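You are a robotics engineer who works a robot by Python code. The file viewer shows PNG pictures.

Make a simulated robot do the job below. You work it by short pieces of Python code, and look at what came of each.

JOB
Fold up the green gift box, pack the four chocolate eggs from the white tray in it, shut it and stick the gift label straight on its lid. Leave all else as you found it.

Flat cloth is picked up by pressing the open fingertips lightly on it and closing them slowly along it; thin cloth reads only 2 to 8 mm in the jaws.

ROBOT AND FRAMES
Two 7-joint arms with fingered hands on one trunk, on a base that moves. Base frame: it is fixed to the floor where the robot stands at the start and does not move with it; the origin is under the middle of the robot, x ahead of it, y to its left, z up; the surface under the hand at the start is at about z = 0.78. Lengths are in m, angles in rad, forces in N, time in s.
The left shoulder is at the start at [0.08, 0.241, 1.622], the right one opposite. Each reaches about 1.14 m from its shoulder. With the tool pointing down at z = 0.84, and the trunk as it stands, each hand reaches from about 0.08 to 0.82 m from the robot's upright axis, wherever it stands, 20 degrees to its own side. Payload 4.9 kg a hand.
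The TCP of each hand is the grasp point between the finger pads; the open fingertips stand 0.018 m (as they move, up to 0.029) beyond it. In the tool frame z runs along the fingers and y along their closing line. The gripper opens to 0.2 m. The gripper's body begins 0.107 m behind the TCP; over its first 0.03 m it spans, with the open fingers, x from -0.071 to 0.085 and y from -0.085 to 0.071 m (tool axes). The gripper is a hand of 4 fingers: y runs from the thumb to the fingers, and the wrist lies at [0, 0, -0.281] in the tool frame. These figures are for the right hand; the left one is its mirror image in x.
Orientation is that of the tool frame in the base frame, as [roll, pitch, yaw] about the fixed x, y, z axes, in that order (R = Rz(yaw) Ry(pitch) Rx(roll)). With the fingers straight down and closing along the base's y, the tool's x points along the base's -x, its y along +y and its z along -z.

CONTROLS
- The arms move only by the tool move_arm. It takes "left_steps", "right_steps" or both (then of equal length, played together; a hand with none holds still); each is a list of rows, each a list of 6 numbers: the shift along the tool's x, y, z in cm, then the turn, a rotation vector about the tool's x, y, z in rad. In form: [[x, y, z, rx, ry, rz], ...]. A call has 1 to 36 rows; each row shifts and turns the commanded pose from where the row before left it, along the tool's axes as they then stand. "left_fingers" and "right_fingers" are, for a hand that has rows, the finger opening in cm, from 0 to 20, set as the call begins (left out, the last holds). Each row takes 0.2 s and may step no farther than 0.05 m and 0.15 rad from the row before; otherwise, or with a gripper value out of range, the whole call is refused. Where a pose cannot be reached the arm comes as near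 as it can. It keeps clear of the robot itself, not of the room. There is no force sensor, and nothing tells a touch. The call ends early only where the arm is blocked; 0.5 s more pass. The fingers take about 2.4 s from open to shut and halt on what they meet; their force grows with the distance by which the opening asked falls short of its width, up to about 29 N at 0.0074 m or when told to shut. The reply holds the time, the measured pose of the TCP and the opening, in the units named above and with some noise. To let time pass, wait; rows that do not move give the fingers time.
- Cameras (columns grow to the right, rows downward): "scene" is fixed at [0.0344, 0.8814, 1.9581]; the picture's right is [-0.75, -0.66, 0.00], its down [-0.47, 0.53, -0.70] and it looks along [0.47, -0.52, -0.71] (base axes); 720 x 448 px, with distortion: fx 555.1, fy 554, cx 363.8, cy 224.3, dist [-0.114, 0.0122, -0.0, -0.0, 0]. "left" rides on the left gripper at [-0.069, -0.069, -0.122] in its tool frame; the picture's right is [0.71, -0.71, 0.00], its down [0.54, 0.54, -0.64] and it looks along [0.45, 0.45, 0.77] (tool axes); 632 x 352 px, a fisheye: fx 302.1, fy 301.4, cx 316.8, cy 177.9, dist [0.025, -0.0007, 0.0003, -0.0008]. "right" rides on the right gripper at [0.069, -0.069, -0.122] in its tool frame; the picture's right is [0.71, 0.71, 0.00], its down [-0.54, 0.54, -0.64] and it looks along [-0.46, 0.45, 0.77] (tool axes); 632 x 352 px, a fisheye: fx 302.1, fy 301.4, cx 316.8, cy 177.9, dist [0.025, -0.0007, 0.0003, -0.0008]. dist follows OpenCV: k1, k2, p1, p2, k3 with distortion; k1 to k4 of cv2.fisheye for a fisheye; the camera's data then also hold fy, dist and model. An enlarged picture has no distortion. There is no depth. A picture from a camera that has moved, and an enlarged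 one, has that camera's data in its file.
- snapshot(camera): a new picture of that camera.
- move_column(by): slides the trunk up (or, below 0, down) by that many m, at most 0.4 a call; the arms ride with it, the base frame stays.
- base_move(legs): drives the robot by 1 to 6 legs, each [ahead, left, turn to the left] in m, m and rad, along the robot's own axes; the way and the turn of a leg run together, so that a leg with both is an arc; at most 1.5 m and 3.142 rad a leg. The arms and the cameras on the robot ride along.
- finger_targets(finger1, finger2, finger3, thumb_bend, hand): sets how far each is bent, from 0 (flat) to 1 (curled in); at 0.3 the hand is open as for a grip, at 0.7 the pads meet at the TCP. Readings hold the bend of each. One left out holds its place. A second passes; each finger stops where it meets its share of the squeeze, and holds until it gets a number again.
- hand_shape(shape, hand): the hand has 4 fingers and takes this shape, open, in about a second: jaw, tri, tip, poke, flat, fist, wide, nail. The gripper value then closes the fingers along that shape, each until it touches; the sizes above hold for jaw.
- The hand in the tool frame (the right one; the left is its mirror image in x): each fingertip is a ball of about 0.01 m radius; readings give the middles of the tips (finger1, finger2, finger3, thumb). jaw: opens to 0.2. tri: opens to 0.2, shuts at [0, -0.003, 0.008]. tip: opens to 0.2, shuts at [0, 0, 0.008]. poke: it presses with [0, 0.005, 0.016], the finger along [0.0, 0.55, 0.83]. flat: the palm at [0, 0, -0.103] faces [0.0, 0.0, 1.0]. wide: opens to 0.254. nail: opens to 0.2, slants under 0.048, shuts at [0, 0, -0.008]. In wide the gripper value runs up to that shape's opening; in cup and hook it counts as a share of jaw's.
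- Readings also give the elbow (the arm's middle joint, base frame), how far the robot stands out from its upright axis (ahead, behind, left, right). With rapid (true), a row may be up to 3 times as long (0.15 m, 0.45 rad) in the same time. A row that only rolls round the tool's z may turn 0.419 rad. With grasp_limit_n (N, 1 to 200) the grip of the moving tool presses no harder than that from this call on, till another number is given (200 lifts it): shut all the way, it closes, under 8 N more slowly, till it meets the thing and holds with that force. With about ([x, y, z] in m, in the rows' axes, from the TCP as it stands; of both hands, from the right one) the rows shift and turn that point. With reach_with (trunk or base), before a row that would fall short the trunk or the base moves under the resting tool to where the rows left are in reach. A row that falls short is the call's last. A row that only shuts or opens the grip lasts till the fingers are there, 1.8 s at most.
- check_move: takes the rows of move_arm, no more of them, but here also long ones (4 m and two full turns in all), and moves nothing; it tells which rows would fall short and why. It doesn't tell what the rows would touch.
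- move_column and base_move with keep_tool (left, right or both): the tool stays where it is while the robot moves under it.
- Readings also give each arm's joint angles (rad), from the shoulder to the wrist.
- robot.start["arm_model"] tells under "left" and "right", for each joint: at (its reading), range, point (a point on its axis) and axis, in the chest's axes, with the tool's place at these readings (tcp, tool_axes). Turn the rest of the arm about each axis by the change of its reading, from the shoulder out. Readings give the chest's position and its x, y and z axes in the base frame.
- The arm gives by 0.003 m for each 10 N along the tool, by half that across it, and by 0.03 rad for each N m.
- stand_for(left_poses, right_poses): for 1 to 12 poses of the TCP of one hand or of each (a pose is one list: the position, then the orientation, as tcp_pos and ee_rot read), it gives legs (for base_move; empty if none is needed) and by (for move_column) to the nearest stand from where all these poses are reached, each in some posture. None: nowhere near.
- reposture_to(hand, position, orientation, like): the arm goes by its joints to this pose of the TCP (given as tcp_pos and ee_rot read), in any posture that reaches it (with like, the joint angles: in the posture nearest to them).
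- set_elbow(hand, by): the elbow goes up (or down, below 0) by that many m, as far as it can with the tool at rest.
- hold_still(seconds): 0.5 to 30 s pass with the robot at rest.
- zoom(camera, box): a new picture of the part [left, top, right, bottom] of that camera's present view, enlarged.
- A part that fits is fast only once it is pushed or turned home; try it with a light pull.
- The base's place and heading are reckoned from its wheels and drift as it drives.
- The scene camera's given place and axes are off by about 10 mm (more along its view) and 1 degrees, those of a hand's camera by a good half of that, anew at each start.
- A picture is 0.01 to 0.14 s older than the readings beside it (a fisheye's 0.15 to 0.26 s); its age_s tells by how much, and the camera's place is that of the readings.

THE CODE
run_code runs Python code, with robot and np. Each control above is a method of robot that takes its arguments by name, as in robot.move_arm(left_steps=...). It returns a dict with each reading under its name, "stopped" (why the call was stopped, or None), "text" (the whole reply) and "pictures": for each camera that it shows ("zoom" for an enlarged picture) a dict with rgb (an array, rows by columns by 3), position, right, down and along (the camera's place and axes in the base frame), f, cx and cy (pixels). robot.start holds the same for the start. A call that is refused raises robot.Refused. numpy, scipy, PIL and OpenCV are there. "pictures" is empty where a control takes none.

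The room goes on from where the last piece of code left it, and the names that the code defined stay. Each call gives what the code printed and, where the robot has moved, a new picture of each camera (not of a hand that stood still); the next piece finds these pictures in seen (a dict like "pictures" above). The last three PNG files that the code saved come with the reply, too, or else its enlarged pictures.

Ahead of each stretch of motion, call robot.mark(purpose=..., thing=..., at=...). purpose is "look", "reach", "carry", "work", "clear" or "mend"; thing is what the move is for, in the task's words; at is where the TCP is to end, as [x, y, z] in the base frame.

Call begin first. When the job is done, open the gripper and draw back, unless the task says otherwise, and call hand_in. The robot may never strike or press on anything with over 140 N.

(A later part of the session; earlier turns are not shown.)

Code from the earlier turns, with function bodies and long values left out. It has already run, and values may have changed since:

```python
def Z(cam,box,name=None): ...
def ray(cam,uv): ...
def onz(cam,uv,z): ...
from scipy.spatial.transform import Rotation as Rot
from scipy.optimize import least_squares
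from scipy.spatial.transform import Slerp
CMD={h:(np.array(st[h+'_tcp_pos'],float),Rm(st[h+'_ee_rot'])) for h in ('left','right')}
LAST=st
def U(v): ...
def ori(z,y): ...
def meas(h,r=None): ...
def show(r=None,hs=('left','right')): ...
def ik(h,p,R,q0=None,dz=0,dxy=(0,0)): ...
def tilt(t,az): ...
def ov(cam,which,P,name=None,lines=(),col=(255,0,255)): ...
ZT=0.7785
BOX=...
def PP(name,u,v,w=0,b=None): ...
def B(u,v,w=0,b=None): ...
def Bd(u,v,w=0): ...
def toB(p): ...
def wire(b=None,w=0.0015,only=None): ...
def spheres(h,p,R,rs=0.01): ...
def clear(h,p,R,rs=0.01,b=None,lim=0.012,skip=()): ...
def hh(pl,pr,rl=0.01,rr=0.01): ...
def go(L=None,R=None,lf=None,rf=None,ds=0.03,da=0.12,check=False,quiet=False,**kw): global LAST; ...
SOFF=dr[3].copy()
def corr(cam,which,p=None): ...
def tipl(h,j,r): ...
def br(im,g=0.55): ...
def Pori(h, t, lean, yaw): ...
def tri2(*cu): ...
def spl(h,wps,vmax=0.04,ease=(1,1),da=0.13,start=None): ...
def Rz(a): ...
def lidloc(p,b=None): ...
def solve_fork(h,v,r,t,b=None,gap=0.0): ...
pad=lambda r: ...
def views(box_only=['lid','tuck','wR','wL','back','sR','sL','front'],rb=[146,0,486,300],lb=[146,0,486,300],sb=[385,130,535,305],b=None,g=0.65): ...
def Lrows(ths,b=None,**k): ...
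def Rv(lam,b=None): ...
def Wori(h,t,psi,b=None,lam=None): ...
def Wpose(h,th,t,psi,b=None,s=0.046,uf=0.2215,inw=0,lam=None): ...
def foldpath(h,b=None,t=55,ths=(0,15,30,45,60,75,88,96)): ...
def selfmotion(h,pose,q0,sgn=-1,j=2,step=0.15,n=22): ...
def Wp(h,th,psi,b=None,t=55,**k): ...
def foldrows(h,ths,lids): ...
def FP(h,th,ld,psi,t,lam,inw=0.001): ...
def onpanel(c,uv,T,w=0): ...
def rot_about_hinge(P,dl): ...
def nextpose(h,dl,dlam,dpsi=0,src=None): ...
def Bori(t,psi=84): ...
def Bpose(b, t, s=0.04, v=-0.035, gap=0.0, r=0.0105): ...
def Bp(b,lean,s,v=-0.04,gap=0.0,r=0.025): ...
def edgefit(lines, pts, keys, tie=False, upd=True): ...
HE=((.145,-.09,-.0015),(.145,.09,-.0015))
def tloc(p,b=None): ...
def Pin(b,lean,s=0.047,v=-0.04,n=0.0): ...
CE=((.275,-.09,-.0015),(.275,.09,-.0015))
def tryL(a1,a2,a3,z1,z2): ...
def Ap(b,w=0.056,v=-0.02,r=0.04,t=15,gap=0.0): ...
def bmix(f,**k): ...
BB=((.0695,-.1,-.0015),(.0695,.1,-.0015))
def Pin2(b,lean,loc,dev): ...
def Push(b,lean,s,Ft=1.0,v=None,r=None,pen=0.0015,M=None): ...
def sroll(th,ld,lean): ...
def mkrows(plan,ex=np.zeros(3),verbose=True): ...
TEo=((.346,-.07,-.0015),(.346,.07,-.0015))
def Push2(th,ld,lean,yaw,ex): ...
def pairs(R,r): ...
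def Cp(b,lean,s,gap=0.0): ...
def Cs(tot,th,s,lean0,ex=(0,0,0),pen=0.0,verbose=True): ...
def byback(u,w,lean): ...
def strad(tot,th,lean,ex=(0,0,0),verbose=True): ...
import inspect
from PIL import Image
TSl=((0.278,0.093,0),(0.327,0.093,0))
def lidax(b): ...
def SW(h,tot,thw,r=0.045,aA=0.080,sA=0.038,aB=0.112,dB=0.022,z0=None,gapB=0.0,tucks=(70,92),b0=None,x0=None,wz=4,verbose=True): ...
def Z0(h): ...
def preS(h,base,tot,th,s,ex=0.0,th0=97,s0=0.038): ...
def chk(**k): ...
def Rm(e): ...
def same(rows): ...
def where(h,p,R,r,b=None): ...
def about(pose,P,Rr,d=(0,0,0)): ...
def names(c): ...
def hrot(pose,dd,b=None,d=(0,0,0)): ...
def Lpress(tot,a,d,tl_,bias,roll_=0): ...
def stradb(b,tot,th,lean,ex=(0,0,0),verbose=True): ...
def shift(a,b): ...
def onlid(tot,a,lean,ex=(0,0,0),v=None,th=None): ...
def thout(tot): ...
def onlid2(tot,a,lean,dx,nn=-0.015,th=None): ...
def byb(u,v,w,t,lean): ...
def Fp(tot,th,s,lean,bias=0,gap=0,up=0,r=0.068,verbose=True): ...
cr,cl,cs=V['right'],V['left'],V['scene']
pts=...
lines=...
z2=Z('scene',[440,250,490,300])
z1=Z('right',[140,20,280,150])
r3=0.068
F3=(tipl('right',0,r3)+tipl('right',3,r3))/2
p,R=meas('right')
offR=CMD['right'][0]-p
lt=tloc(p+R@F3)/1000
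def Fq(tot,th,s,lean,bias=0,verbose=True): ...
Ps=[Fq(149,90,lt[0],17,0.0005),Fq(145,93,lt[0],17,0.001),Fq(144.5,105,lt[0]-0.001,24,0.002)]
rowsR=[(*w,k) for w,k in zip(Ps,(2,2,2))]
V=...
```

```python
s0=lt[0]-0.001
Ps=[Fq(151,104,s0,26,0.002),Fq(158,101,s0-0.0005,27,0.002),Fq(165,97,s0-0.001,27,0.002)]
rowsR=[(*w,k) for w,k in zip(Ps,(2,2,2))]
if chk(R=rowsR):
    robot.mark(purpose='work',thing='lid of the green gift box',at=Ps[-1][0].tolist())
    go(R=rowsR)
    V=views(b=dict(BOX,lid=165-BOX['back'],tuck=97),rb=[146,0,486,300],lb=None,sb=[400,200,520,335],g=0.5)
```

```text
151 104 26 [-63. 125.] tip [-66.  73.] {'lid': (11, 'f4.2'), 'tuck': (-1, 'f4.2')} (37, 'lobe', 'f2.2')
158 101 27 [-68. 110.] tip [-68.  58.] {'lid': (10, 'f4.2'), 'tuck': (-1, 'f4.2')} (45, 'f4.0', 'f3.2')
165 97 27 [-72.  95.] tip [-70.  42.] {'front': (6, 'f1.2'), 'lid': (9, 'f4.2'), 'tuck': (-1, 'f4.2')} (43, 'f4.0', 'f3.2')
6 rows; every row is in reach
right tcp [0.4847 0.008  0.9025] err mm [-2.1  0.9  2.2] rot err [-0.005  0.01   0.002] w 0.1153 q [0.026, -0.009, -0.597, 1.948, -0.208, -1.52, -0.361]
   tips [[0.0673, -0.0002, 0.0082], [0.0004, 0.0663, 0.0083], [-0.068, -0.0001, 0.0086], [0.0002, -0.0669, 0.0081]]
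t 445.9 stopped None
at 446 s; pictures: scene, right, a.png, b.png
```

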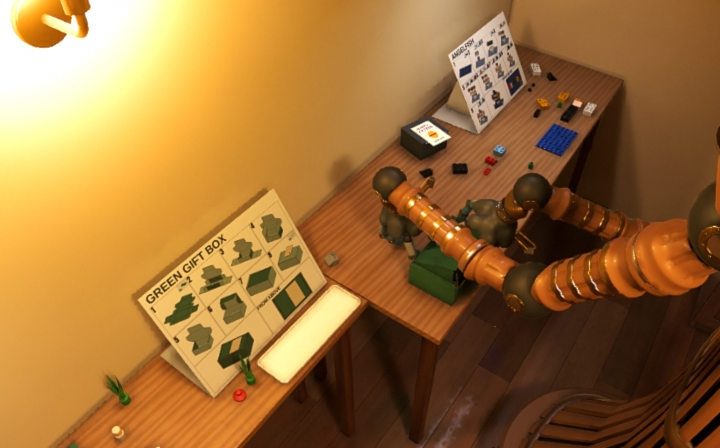

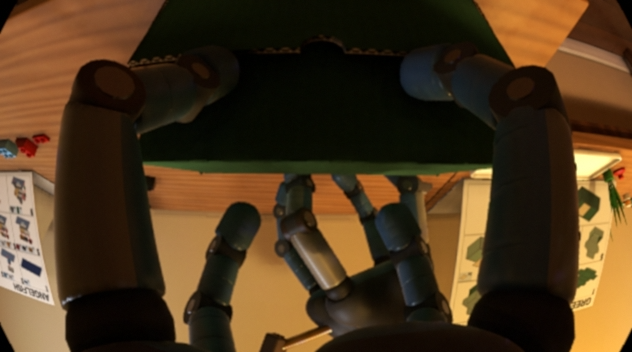

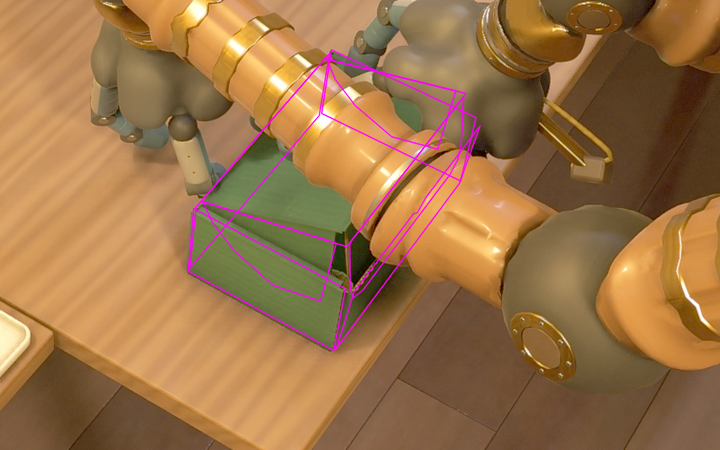

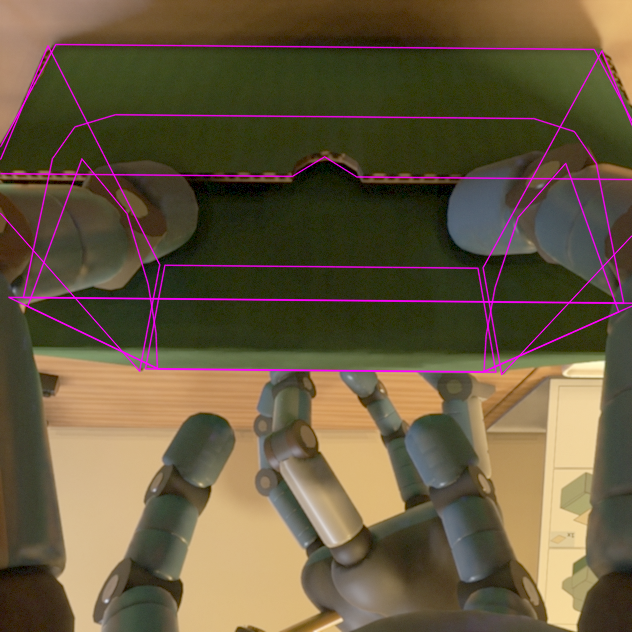

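```python
BOX.update(lid=159-BOX['back'],tuck=99)
pc,Rc=CMD['right']; p,R=meas('right'); print(tloc(p+R@F3))
r4=0.04; F4=(tipl('right',0,r4)+tipl('right',3,r4))/2; K4=(tipl('right',1,r4)+tipl('right',2,r4))/2
def Lq(tot,a,lean,gap=0,dz=0,verbose=True):
    b_=dict(BOX,lid=tot-BOX['back'],tuck=min(99,86+(180-tot)*0.65)); R=Pori('right',0,lean,6.12); p=PP('lid',0.145+a,0,-0.015-gap,b_)-R@F4
    if verbose: print(tot,lean,np.round(p,3),clear('right',p,R,r4,b_,0.012),hh(CMD['left'],(p,R),0.044,r4))
    return (p+np.array([0.002,-0.001,dz-0.001]),R)
Fnow=pc+Rc@F3
def byF(d,lean):
    R=Pori('right',0,lean,6.12); return (Fnow+Bd(*d)-R@F3,R)
Pa=[byF((-0.007,0,0.001),27),byF((-0.010,0,0.024),21),byF((-0.006,0,0.048),13)]
for w in Pa: print(np.round(toB(w[0]+w[1]@F3),3),clear('right',*w,r3,None,0.015),hh(CMD['left'],w,0.044,r3))
Pb=[Lq(159,0.113,6,0.008),Lq(163,0.113,6),Lq(172,0.113,6),Lq(180.3,0.113,6,0,-0.001)]
rowsA=[(*w,1) for w in Pa]; rowsB=[(*w,k) for w,k in zip(Pb,(3,1,2,3))]
ok=chk(R=rowsA+rowsB)
```

```text
[ 32.6  -1.7 -10.9]
[-0.076 -0.003  0.094] {'front': (5, 'f4.2'), 'tuck': (3, 'f4.2')} (47, 'f4.0', 'f3.2')
[-0.079 -0.003  0.117] {'lid': (14, 'f4.2'), 'tuck': (10, 'f4.2')} (50, 'f4.0', 'f3.2')
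[-0.075 -0.003  0.141] {'lid': (14, 'f4.2'), 'tuck': (14, 'f4.2')} (38, 'lobe', 'f2.1')
159 6 [0.514 0.013 0.93 ] {'lid': (10, 'f1.2')} (17, 'lobe', 'f2.0')
163 6 [0.507 0.012 0.916] {'lid': (2, 'f1.2'), 'tuck': (10, 'f1.2')} (23, 'lobe', 'f2.0')
172 6 [0.501 0.011 0.899] {'lid': (2, 'f1.2'), 'tuck': (10, 'f1.2')} (29, 'f4.0', 'f3.1')
180.3 6 [0.498 0.011 0.883] {'lid': (2, 'f4.2'), 'tuck': (10, 'f1.2')} (31, 'f4.0', 'f3.1')
12 rows; every row is in reach
at 446 s; pictures: scene
```

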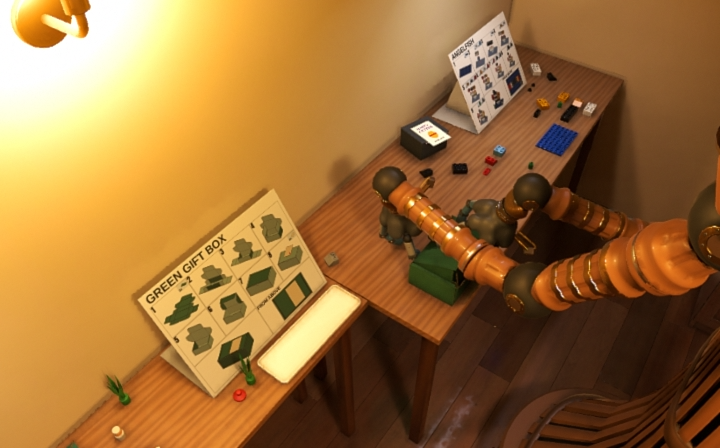

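```python
Pa=[byF((-0.007,0,0.002),27),byF((-0.010,0,0.025),22),byF((-0.007,0,0.050),16)]
Pb=[Lq(159,0.115,14,0.008),Lq(163,0.114,14),Lq(172,0.1125,13),Lq(180.3,0.111,12,0,-0.001)]
rowsA=[(*w,1) for w in Pa]; rowsB=[(*w,k) for w,k in zip(Pb,(3,1,2,3))]
if chk(R=rowsA+rowsB):
    robot.mark(purpose='work',thing='lid of the green gift box (press it shut)',at=Pb[-1][0].tolist())
    go(R=rowsA,quiet=True)
    c=Z('right',[146,0,486,300]); Image.fromarray(br(c['rgb'],0.5)).save('b.png')
    zz=dict(c); zz['rgb']=br(c['rgb'],0.5); ov(zz,'right',[],'a.png',wire(BOX,0,['lid','tuck','front']))
```

```text
159 14 [0.51  0.012 0.935] {'lid': (10, 'f1.2')} (27, 'lobe', 'f2.1')
163 14 [0.504 0.012 0.92 ] {'lid': (2, 'f1.2'), 'tuck': (9, 'f1.2')} (30, 'f4.0', 'f3.2')
172 13 [0.5   0.011 0.902] {'lid': (2, 'f1.2'), 'tuck': (11, 'f1.2')} (32, 'f4.0', 'f3.2')
180.3 12 [0.499 0.011 0.886] {'lid': (2, 'f4.2'), 'tuck': (12, 'f1.2')} (32, 'f4.0', 'f3.1')
12 rows; every row is in reach
at 447 s; pictures: scene, right, b.png, a.png
```

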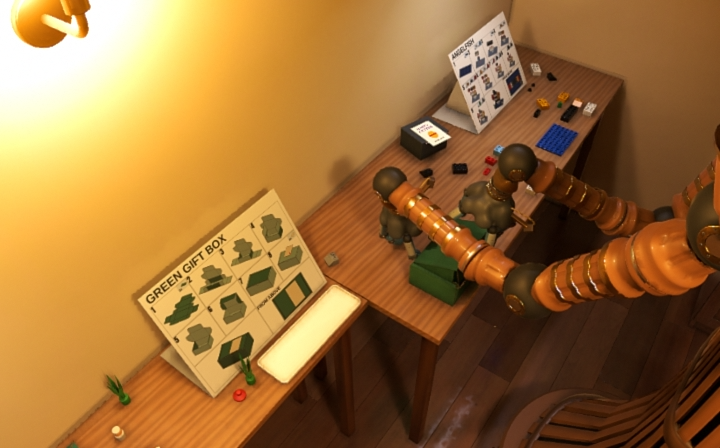

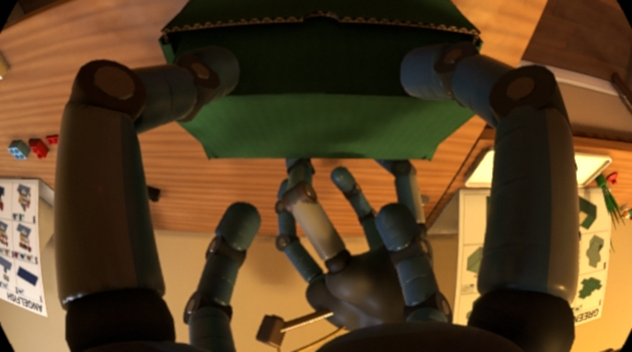

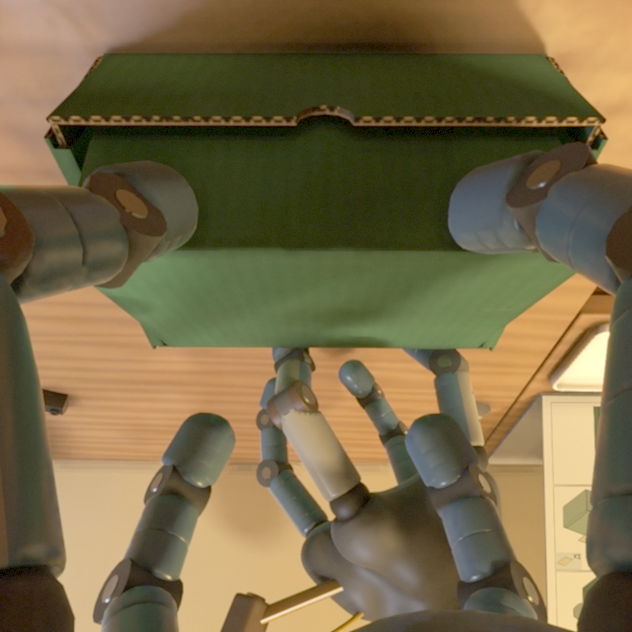

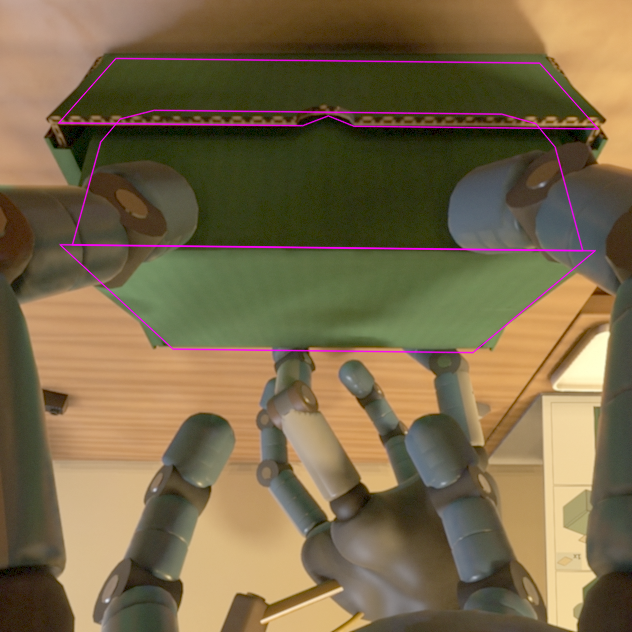

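```python
robot.mark(purpose='work',thing='lid of the green gift box (press it shut)',at=Pb[-1][0].tolist())
go(R=rowsB,rf=6.0)
V=views(b=dict(BOX,lid=180-BOX['back'],tuck=86),rb=[146,0,486,300],lb=[260,0,600,300],sb=[400,200,520,335],g=0.5)
```

```text
right tcp [0.4974 0.0109 0.8835] err mm [-3.2  1.  -0. ] rot err [-0.007  0.008  0.001] w 0.0607 q [0.033, 0.192, -0.62, 1.768, 0.012, -1.745, -0.305]
   tips [[0.0395, 0.0003, 0.0078], [0.0003, 0.0395, 0.0083], [-0.0394, 0.0002, 0.0076], [0.0002, -0.0419, 0.0096]]
t 449.3 stopped None
at 449 s; pictures: scene, right, a.png, b.png, c.png
```

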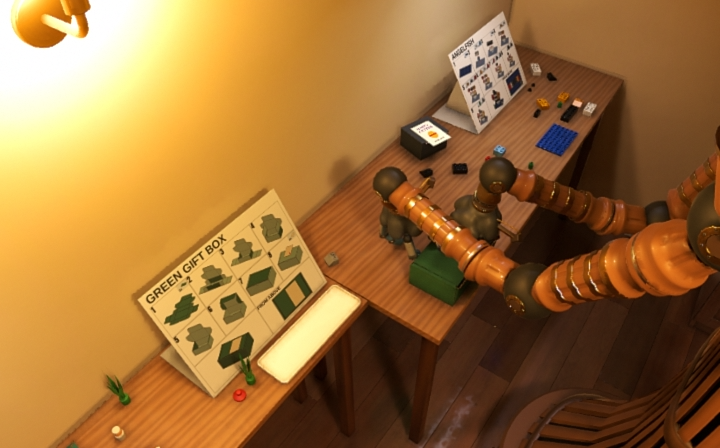

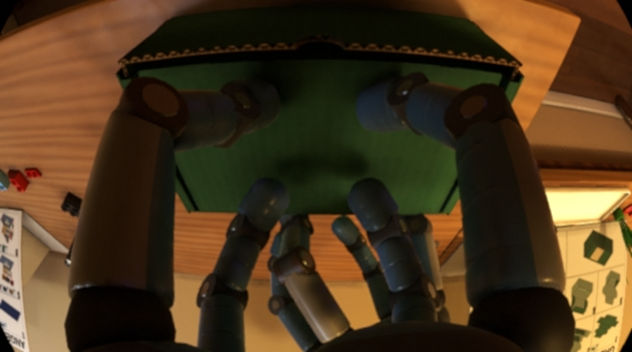

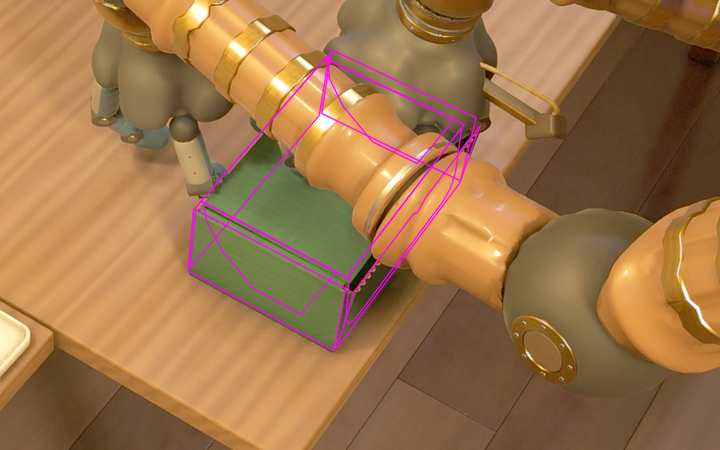

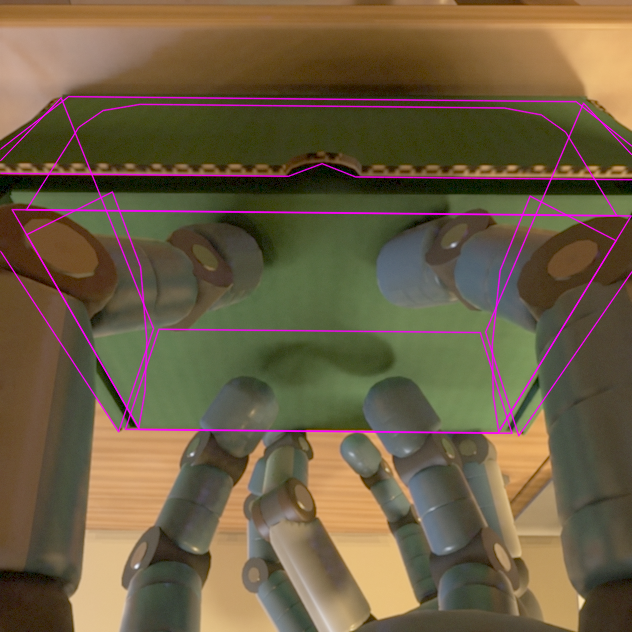

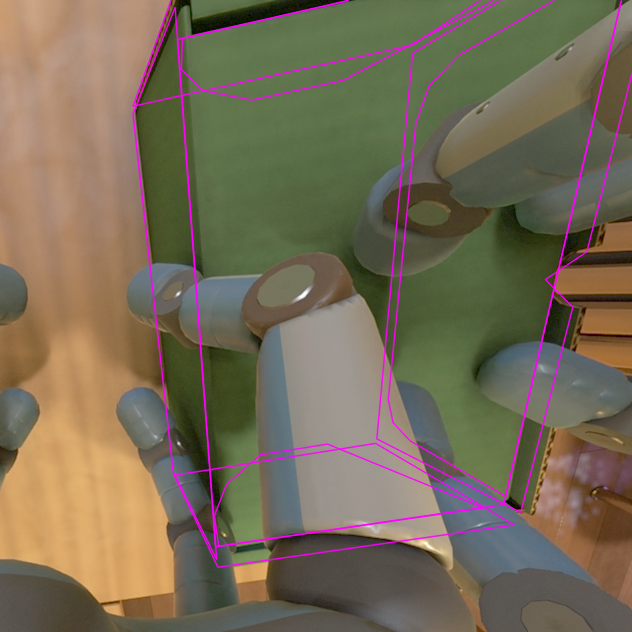

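```python
zl=Z('scene',[390,105,465,170]); Image.fromarray(zl['rgb']).resize((1440,896),Image.LANCZOS).save('a.png')
zc=Z('scene',[205,225,330,385]); Image.fromarray(br(zc['rgb'],0.7)).resize((1440,896),Image.LANCZOS).save('b.png')
print(zl['rgb'].shape,zl['f'],zl['position'])
print({k:v for k,v in robot.start.items() if 'tcp' in k or 'ee_rot' in k or 'joint' in k or 'chest' in k})
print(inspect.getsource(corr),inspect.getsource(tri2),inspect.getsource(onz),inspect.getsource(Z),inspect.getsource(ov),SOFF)
```

```text
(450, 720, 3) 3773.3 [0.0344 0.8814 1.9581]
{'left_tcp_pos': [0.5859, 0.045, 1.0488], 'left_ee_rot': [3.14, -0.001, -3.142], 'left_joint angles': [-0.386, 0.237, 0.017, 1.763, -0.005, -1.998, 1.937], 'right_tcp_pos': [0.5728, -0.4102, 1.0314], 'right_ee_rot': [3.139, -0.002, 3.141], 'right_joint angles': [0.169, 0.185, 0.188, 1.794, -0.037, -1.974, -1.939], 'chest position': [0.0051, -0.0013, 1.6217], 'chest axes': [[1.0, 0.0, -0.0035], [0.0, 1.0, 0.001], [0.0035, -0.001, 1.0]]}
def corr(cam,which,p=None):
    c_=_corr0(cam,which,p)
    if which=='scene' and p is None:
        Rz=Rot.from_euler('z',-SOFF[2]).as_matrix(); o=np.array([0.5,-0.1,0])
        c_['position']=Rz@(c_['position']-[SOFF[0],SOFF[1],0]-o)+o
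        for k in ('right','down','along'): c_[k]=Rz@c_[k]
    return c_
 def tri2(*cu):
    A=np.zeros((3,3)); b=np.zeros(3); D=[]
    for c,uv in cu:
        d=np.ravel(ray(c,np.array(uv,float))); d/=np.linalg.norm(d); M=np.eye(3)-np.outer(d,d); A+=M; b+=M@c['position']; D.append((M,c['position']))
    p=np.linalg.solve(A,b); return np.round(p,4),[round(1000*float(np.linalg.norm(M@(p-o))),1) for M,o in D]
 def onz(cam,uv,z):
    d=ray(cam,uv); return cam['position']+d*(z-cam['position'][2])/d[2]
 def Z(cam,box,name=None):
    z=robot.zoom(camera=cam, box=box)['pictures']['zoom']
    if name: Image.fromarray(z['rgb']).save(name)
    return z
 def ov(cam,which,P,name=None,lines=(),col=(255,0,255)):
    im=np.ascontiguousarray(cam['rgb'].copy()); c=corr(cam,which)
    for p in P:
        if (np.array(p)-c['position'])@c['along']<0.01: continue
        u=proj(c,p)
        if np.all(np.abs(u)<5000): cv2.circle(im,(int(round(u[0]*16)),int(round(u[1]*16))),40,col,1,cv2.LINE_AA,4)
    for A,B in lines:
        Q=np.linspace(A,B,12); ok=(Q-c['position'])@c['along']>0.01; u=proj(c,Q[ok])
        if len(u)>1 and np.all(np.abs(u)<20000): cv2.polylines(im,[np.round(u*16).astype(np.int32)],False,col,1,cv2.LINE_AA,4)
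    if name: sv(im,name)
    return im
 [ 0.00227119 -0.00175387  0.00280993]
at 449 s; pictures: a.png, b.png
```

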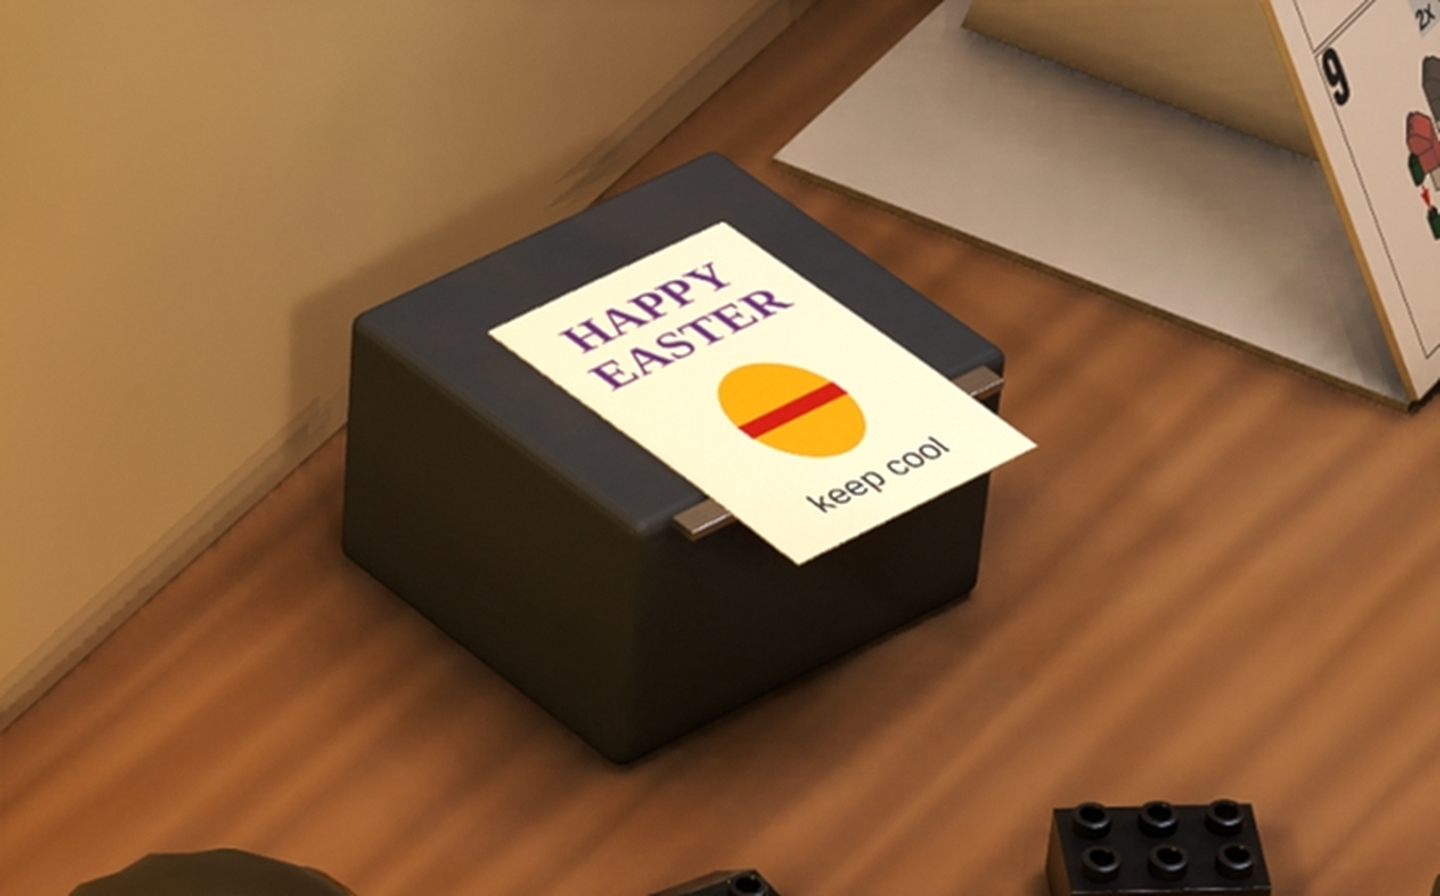

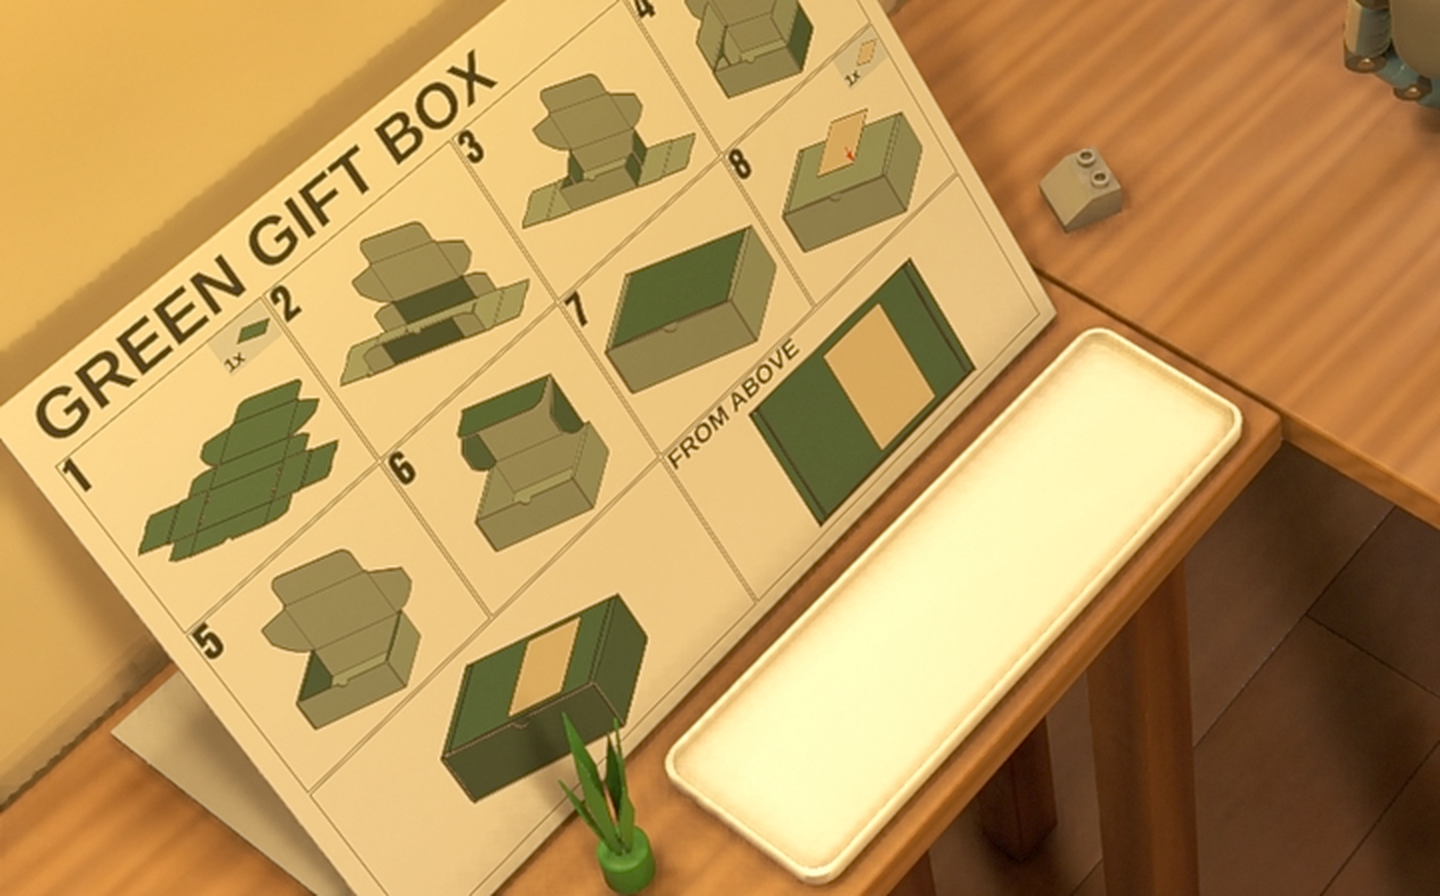

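```python
cz=corr(zl,'scene'); q=lambda x,y:np.array([x/2,y*450/896])
bot=[np.ravel(onz(cz,q(*u_),ZT)) for u_ in [(343,552),(622,767),(972,597)]]
print(np.round(bot,4))
def hgt(P,uv):
    f=lambda z: np.linalg.norm(np.ravel(onz(cz,uv,z[0]))[:2]-P[:2])*1000
    s=least_squares(lambda z: (np.ravel(onz(cz,uv,z[0]))[:2]-P[:2])*1000,[ZT+0.07],x_scale=0.001); return s.x[0],np.round(s.fun,1)
for P,u_ in zip(bot,[(355,320),(640,530),(1002,358)]): print(hgt(P,q(*u_)))
for zz_ in (0.850,0.855,0.86):
    C=np.array([np.ravel(onz(cz,q(*u_),zz_)) for u_ in [(488,331),(723,222),(1037,446),(800,564)]]); print(zz_,np.round(C,4).tolist(),np.round(np.linalg.norm(C-np.roll(C,1,0),axis=1),4),np.degrees(np.arctan2(*(C[0]-C[3])[1::-1])),np.degrees(np.arctan2(*(C[0]-C[1])[1::-1])))
    print('  bar',np.round([np.ravel(onz(cz,q(*u_),zz_-0.001)) for u_ in [(692,530),(1003,380),(675,516)]],4).tolist())
```

```text
[[ 0.9691 -0.3221  0.7785]
 [ 0.864  -0.301   0.7785]
 [ 0.84   -0.4124  0.7785]]
(np.float64(0.8497196083242381), array([0.1, 0.1]))
(np.float64(0.8506346010817767), array([0.6, 0.4]))
(np.float64(0.8516359014289347), array([0.2, 0.1]))
0.85 [[0.9418, -0.3398, 0.85], [0.9268, -0.4146, 0.85], [0.8142, -0.3908, 0.85], [0.8288, -0.3159, 0.85]] [0.1155 0.0763 0.1151 0.0763] -11.957045744572335 78.62115115955298
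  bar [[0.8566, -0.3105, 0.849], [0.8367, -0.4083, 0.849], [0.863, -0.3122, 0.849]]
0.855 [[0.9377, -0.3342, 0.855], [0.9227, -0.4086, 0.855], [0.8107, -0.385, 0.855], [0.8253, -0.3104, 0.855]] [0.115  0.0759 0.1145 0.076 ] -11.95704574457245 78.62115115955278
  bar [[0.8529, -0.305, 0.854], [0.8331, -0.4023, 0.854], [0.8592, -0.3067, 0.854]]
0.86 [[0.9336, -0.3286, 0.86], [0.9187, -0.4027, 0.86], [0.8072, -0.3791, 0.86], [0.8217, -0.3049, 0.86]] [0.1144 0.0756 0.114  0.0756] -11.957045744572458 78.6211511595531
  bar [[0.8492, -0.2996, 0.859], [0.8294, -0.3964, 0.859], [0.8555, -0.3012, 0.859]]
at 449 s; pictures: none, as the robot has not moved
```

```python
S_before=Z('scene',[440,255,490,305])
pc,Rc=CMD['right']
w=(pc+[-0.004,-0.006,0.04],Rv(6)@Rc)
robot.mark(purpose='clear',thing='lid of the green gift box',at=w[0].tolist())
go(R=[(pc+[0,0,0.006],Rc,1),(*w,2)])
S_after=Z('scene',[440,255,490,305])
Image.fromarray(np.hstack([br(S_before['rgb'],.5),br(S_after['rgb'],.5)])).save('a.png')
V=views(b=dict(BOX,lid=180-BOX['back'],tuck=86),rb=[146,0,486,300],lb=[330,0,632,330],sb=None,g=0.5)
```

```text
right tcp [0.4931 0.0036 0.9237] err mm [-3.5 -0.3  0.2] rot err [-0.005  0.006  0.004] w 0.0606 q [0.052, 0.131, -0.623, 1.911, -0.066, -1.738, -0.342]
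   tips [[0.0395, 0.0003, 0.0078], [0.0003, 0.0395, 0.0083], [-0.0394, 0.0002, 0.0076], [-0.0001, -0.0401, 0.0077]]
t 450.4 stopped None
at 450 s; pictures: scene, right, a.png, b.png, c.png
```

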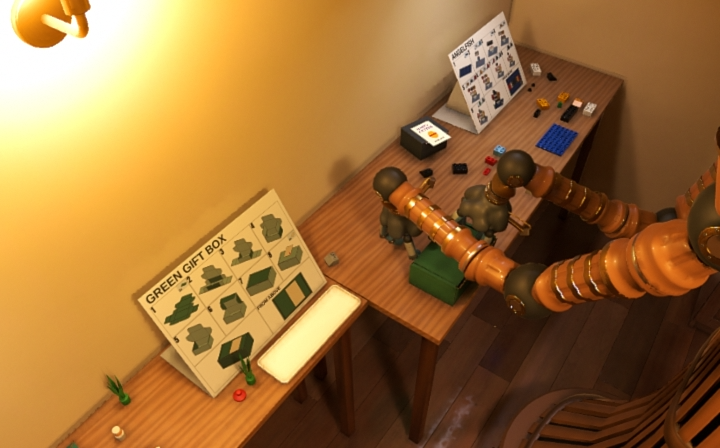

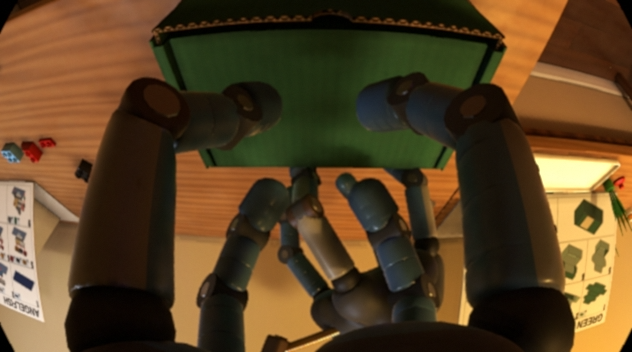

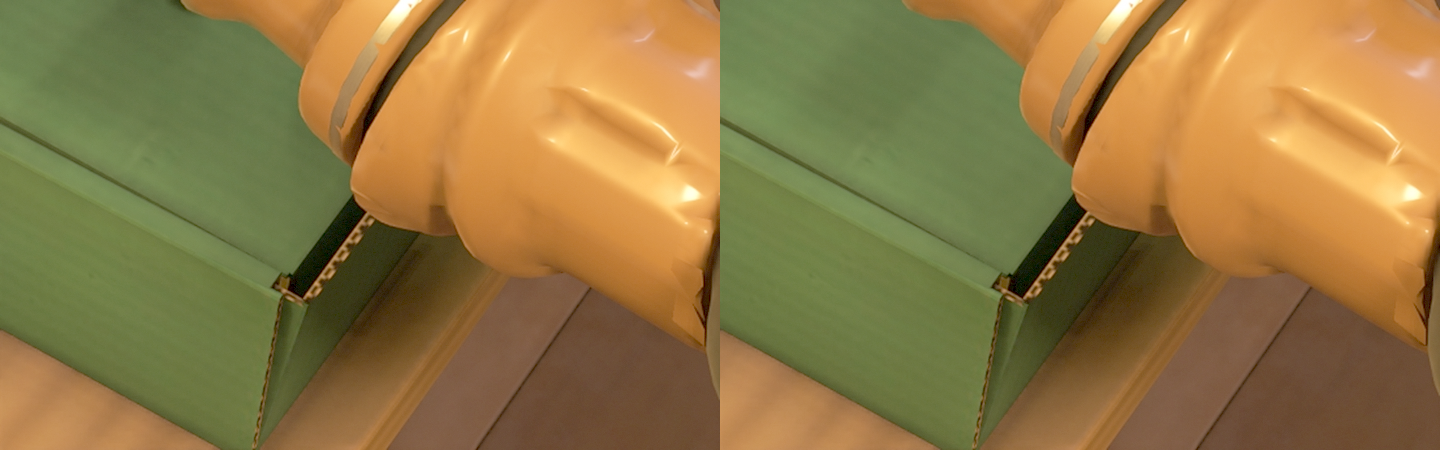

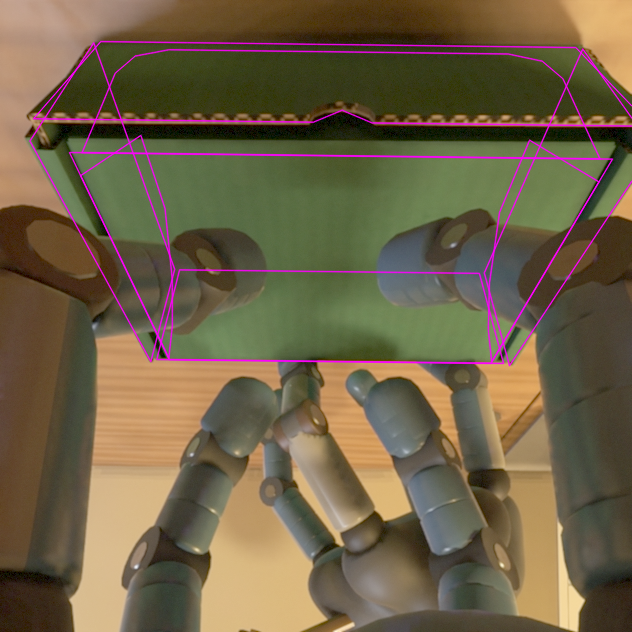

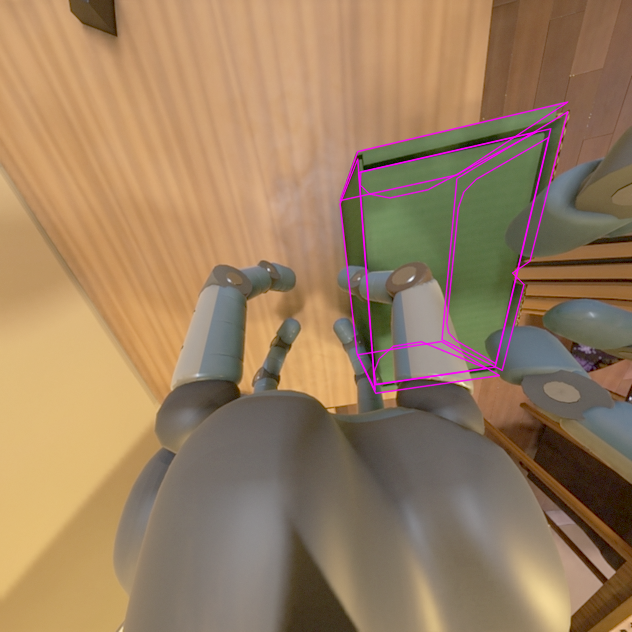

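```python
BOX.update(lid=180-BOX['back'],tuck=87)
ze=Z('scene',[395,30,575,200]); Image.fromarray(br(ze['rgb'],0.8)).resize((1440,900),Image.LANCZOS).save('a.png')
Vbox={'right':V['right'],'left':V['left'],'scene':S_after}
```

```text
at 450 s; pictures: a.png
```

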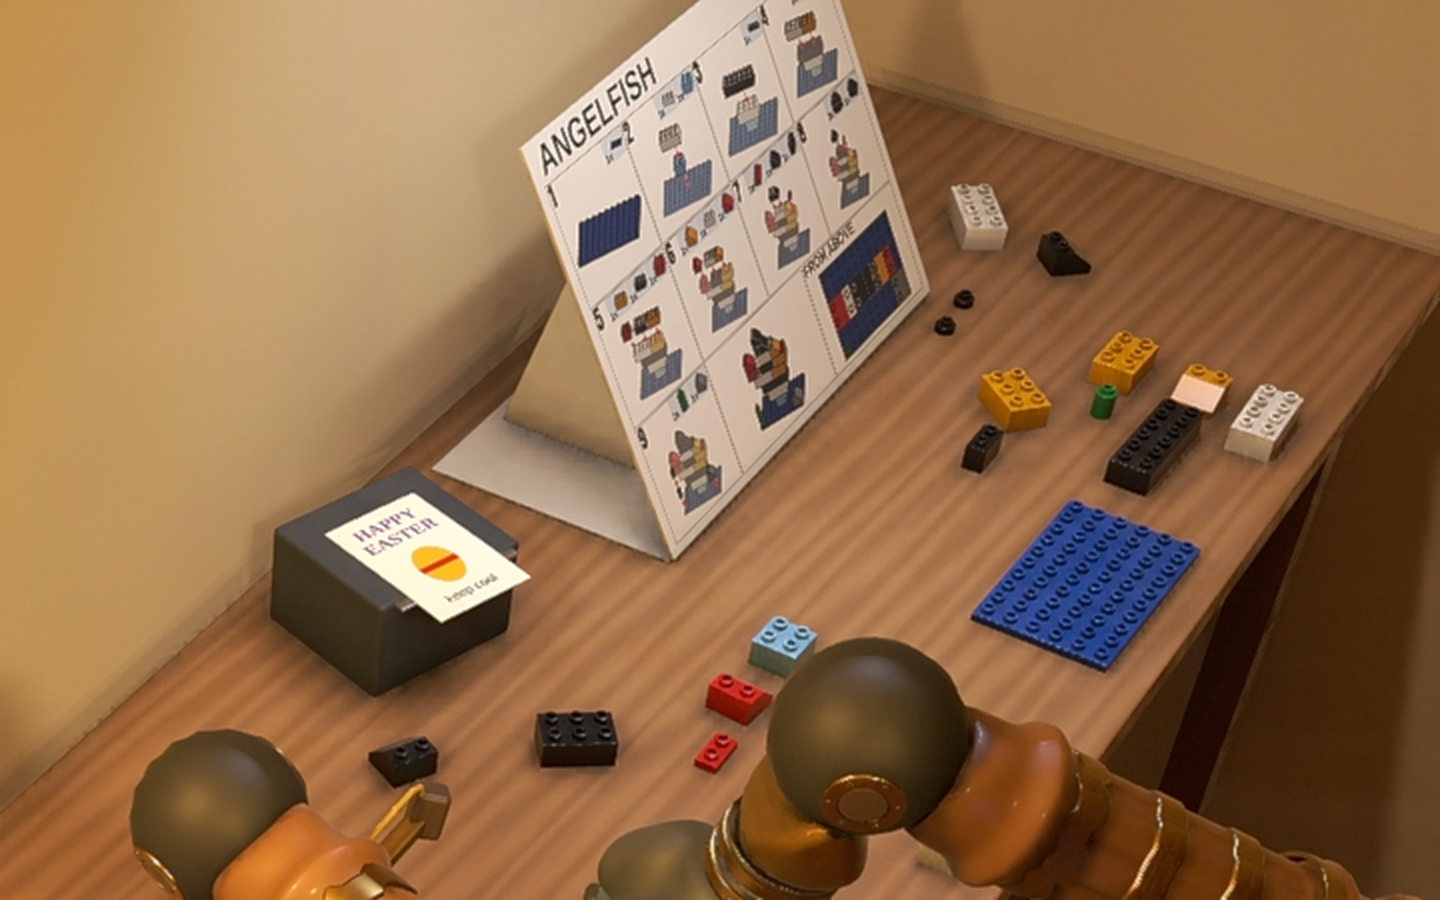

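```python
ce=corr(ze,'scene'); g2=lambda x,y,z:np.ravel(onz(ce,np.array([x/2,y/2]),z))
ac0=g2(672,560,ZT); ac1=g2(930,294,ZT); print('angelfish card foot',ac0,ac1,g2(432,470,ZT))
e_=U(ac1-ac0); d=np.ravel(ray(ce,np.array([521/2,148/2]))); t_=((ac0-ce['position'])@e_)/(d@e_); acT=ce['position']+t_*d; print('top',acT)
print('black',[np.round(g2(*u_,ZT),3).tolist() for u_ in [(539,767),(615,765)]],[np.round(g2(*u_,ZT+0.019),3).tolist() for u_ in [(534,742),(618,740),(610,712),(537,713)]])
print('slope',np.round(g2(405,765,ZT+0.01),3),'red',np.round(g2(738,700,ZT+0.01),3),np.round(g2(716,752,ZT),3),'blue',np.round(g2(783,645,ZT+0.01),3))
LC=np.array([np.ravel(onz(cz,q(*u_),0.8515)) for u_ in [(488,331),(723,222),(1037,446),(800,564)]])
near=(LC[2]+LC[3])/2; far=(LC[0]+LC[1])/2; ax=U(far-near); lyaw=np.degrees(np.arctan2(ax[1],ax[0])); print(near,far,lyaw)
def Gori(yaw,pitch,top=True):
    z=tilt(90-pitch,yaw); y=tilt(-pitch,yaw)
    return ori(z,y if top else -y)
for pitch in (20,25,30):
    R=Gori(lyaw,pitch); p=near+ax*0.017-R@[0,0,0.008]
    print(pitch,np.round(p,3),np.round(R,2).tolist())
    C,rr,N=spheres('right',p,R,[0.145,0.025,0.145,0.025]); N=np.array(N)
    k=(C[:,2]-rr).argmin(); print('  low',N[k],np.round(C[k],3),round(C[k,2]-rr[k]-ZT,3),' splayed',np.round(C[N=='f1.2'][-1],3),np.round(C[N=='f3.2'][-1],3))
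    print('  pick',[np.round(x,2) for x in ik('right',p,R,[0.0,0.5,-0.3,1.0,0,-0.3,1.5])],[np.round(x,2) for x in ik('right',p,R,[0.0,0.5,-0.3,1.0,0,-0.3,-1.5])])
    R=Gori(6,pitch); p=B(-0.045,0,0.08+0.1*np.sin(np.deg2rad(pitch)))
    print('  place',np.round(p,3),[np.round(x,2) for x in ik('right',p,R,[0.0,-0.3,-0.3,2.0,0,-0.3,1.5])],[np.round(x,2) for x in ik('right',p,R,[0.0,-0.3,-0.3,2.0,0,-0.3,-1.5])])
```

```text
angelfish card foot [ 0.80353728 -0.55494037  0.7785    ] [ 0.84639719 -0.97423552  0.7785    ] [ 0.99139217 -0.53110345  0.7785    ]
top [ 0.95364612 -0.53959641  1.03843759]
black [[0.744, -0.315, 0.778], [0.709, -0.349, 0.778]] [[0.749, -0.313, 0.798], [0.711, -0.35, 0.798], [0.73, -0.37, 0.798], [0.764, -0.338, 0.798]]
slope [ 0.802 -0.251  0.788] red [ 0.681 -0.445  0.788] [ 0.669 -0.402  0.778] blue [ 0.69  -0.513  0.788]
[ 0.82046519 -0.35164056  0.8515    ] [ 0.93308885 -0.37545522  0.8515    ] -11.939511010342882
20 [ 0.83  -0.354  0.854] [[-0.21, -0.33, 0.92], [-0.98, 0.07, -0.19], [0.0, -0.94, -0.34]]
  low f2.0 [ 0.767 -0.34   0.817] 0.025  splayed [ 0.789 -0.493  0.858] [ 0.849 -0.209  0.858]
  pick [array([-0.33,  0.42,  0.75,  0.98,  0.45, -0.12,  2.37]), np.float64(0.0), np.float64(0.0), array([ 0.2, -0.2,  1.1])] [array([ 0.3 ,  0.37, -0.33,  0.98, -0.87, -0.21, -2.09]), np.float64(0.0), np.float64(0.0), array([ 0.18, -0.29,  1.09])]
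  place [0.471 0.008 0.893] [array([ 0.8 , -0.71, -0.77,  1.83,  0.5 , -0.16,  2.11]), np.float64(0.0), np.float64(0.0), array([-0.18, -0.03,  1.13])] [array([-0.17, -0.35, -0.41,  1.83, -1.11, -0.53, -2.07]), np.float64(0.0), np.float64(0.0), array([-0.13, -0.24,  1.06])]
25 [ 0.83  -0.354  0.855] [[-0.21, -0.41, 0.89], [-0.98, 0.09, -0.19], [0.0, -0.91, -0.42]]
  low f2.0 [ 0.764 -0.34   0.823] 0.032  splayed [ 0.789 -0.493  0.86 ] [ 0.849 -0.21   0.86 ]
  pick [array([-0.41,  0.46,  0.89,  1.03,  0.16, -0.25,  2.58]), np.float64(0.0), np.float64(0.0), array([ 0.21, -0.18,  1.1 ])] [array([ 0.44,  0.4 , -0.55,  1.03, -0.52, -0.34, -2.33]), np.float64(0.0), np.float64(0.0), array([ 0.18, -0.31,  1.09])]
  place [0.471 0.008 0.901] [array([ 0.93, -0.81, -0.79,  1.9 ,  0.36, -0.3 ,  2.13]), np.float64(0.0), np.float64(0.0), array([-0.17,  0.02,  1.16])] [array([-0.21, -0.34, -0.39,  1.9 , -0.89, -0.64, -2.28]), np.float64(0.0), np.float64(0.0), array([-0.13, -0.25,  1.06])]
30 [ 0.83  -0.354  0.855] [[-0.21, -0.49, 0.85], [-0.98, 0.1, -0.18], [0.0, -0.87, -0.5]]
  low f2.0 [ 0.762 -0.339  0.83 ] 0.038  splayed [ 0.79  -0.493  0.861] [ 0.85  -0.21   0.861]
  pick [array([-0.35,  0.46,  0.77,  1.06, -0.06, -0.37,  2.84]), np.float64(0.0), np.float64(0.0), array([ 0.21, -0.19,  1.1 ])] [array([ 0.49,  0.43, -0.65,  1.06, -0.31, -0.45, -2.47]), np.float64(0.0), np.float64(0.0), array([ 0.19, -0.32,  1.1 ])]
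  place [0.471 0.008 0.908] [array([ 1.04, -0.89, -0.82,  1.95,  0.22, -0.43,  2.15]), np.float64(0.0), np.float64(0.0), array([-0.15,  0.06,  1.19])] [array([-0.24, -0.31, -0.37,  1.95, -0.72, -0.77, -2.42]), np.float64(0.0), np.float64(0.0), array([-0.11, -0.25,  1.05])]
at 450 s; pictures: none, as the robot has not moved
```

```python
PIT=28
RG=Gori(lyaw,PIT); pG=near+ax*0.017-RG@[0,0,0.008]
via=(pG-RG[:,2]*0.10+[0,0,0.055],RG); print(via[0])
pc,Rc=CMD['right']; s3=Slerp([0,1],Rot.from_matrix([Rc,RG]))
wr_=[(np.array([0.515,-0.10,0.95]),s3(0.22).as_matrix()),(np.array([0.62,-0.25,0.965]),s3(0.62).as_matrix()),via]
rowsR=spl('right',wr_,vmax=0.04,da=0.14)
print(len(rowsR),[hh(CMD['left'],w[:2],0.044,0.04)[0] for w in rowsR],[clear('right',w[0],w[1],0.04,None,0.02) for w in rowsR[:6]])
C,rr,N=spheres('right',*via,[0.145,0.11,0.145,0.11]); k=(C[:,2]-rr).argmin(); print(N[k],C[k],C[k,2]-rr[k]-ZT)
ok=chk(R=rowsR)
```

```text
[ 0.74380201 -0.33542988  0.95720293]
17 [41, 46, 57, 73, 84, 89, 97, 108, 123, 139, 149, 156, 165, 175, 187, 200, 206] [{}, {}, {}, {}, {}, {}]
f2.2 [ 0.7001881  -0.32620757  0.85632292] 0.06682292106410714
17 rows; every row is in reach
at 450 s; pictures: scene
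```

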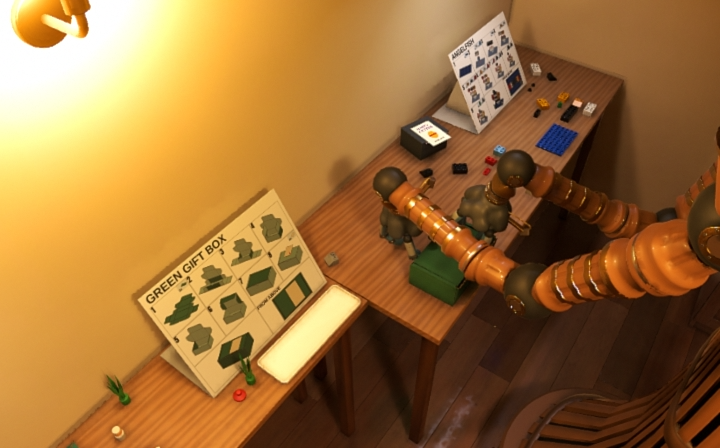

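```python
via=(pG-RG[:,2]*0.10+[0,0,0.038],RG)
wr_=[(np.array([0.515,-0.10,0.948]),s3(0.22).as_matrix()),(np.array([0.62,-0.25,0.955]),s3(0.62).as_matrix()),via]
rowsR=spl('right',wr_,vmax=0.04,da=0.14)
if chk(R=rowsR):
    robot.mark(purpose='reach',thing='gift label',at=pG.tolist())
    go(R=rowsR,rf=16.0)
    LAST=robot.hand_shape(shape='tip',hand='right'); show(LAST,('right',))
    zr=Z('right',[166,0,466,260]); ov(zr,'right',[],'a.png',[(LC[i],LC[(i+1)%4]) for i in range(4)])
```

```text
17 rows; every row is in reach
right tcp [ 0.7409 -0.3321  0.9408] err mm [-2.9  3.3  0.6] rot err [-0.005  0.006  0.004] w 0.1571 q [0.473, 0.133, -0.445, 1.611, -0.202, -0.674, -2.855]
   tips [[0.089, -0.0001, 0.0083], [-0.0001, 0.0898, 0.0081], [-0.0901, 0.0, 0.0081], [0.0003, -0.0889, 0.0083]]
t 454.8 stopped None
right tcp [ 0.7409 -0.3321  0.9409] err mm [-2.9  3.3  0.7] rot err [-0.005  0.006  0.004] w 0.1993 q [0.473, 0.133, -0.445, 1.611, -0.202, -0.674, -2.855]
   tips [[0.141, 0.0003, -0.0091], [-0.0003, 0.1103, 0.0079], [-0.1432, -0.0001, -0.0105], [0.0, -0.1107, 0.0077]]
t 455.7 stopped None
at 456 s; pictures: scene, right, a.png
```

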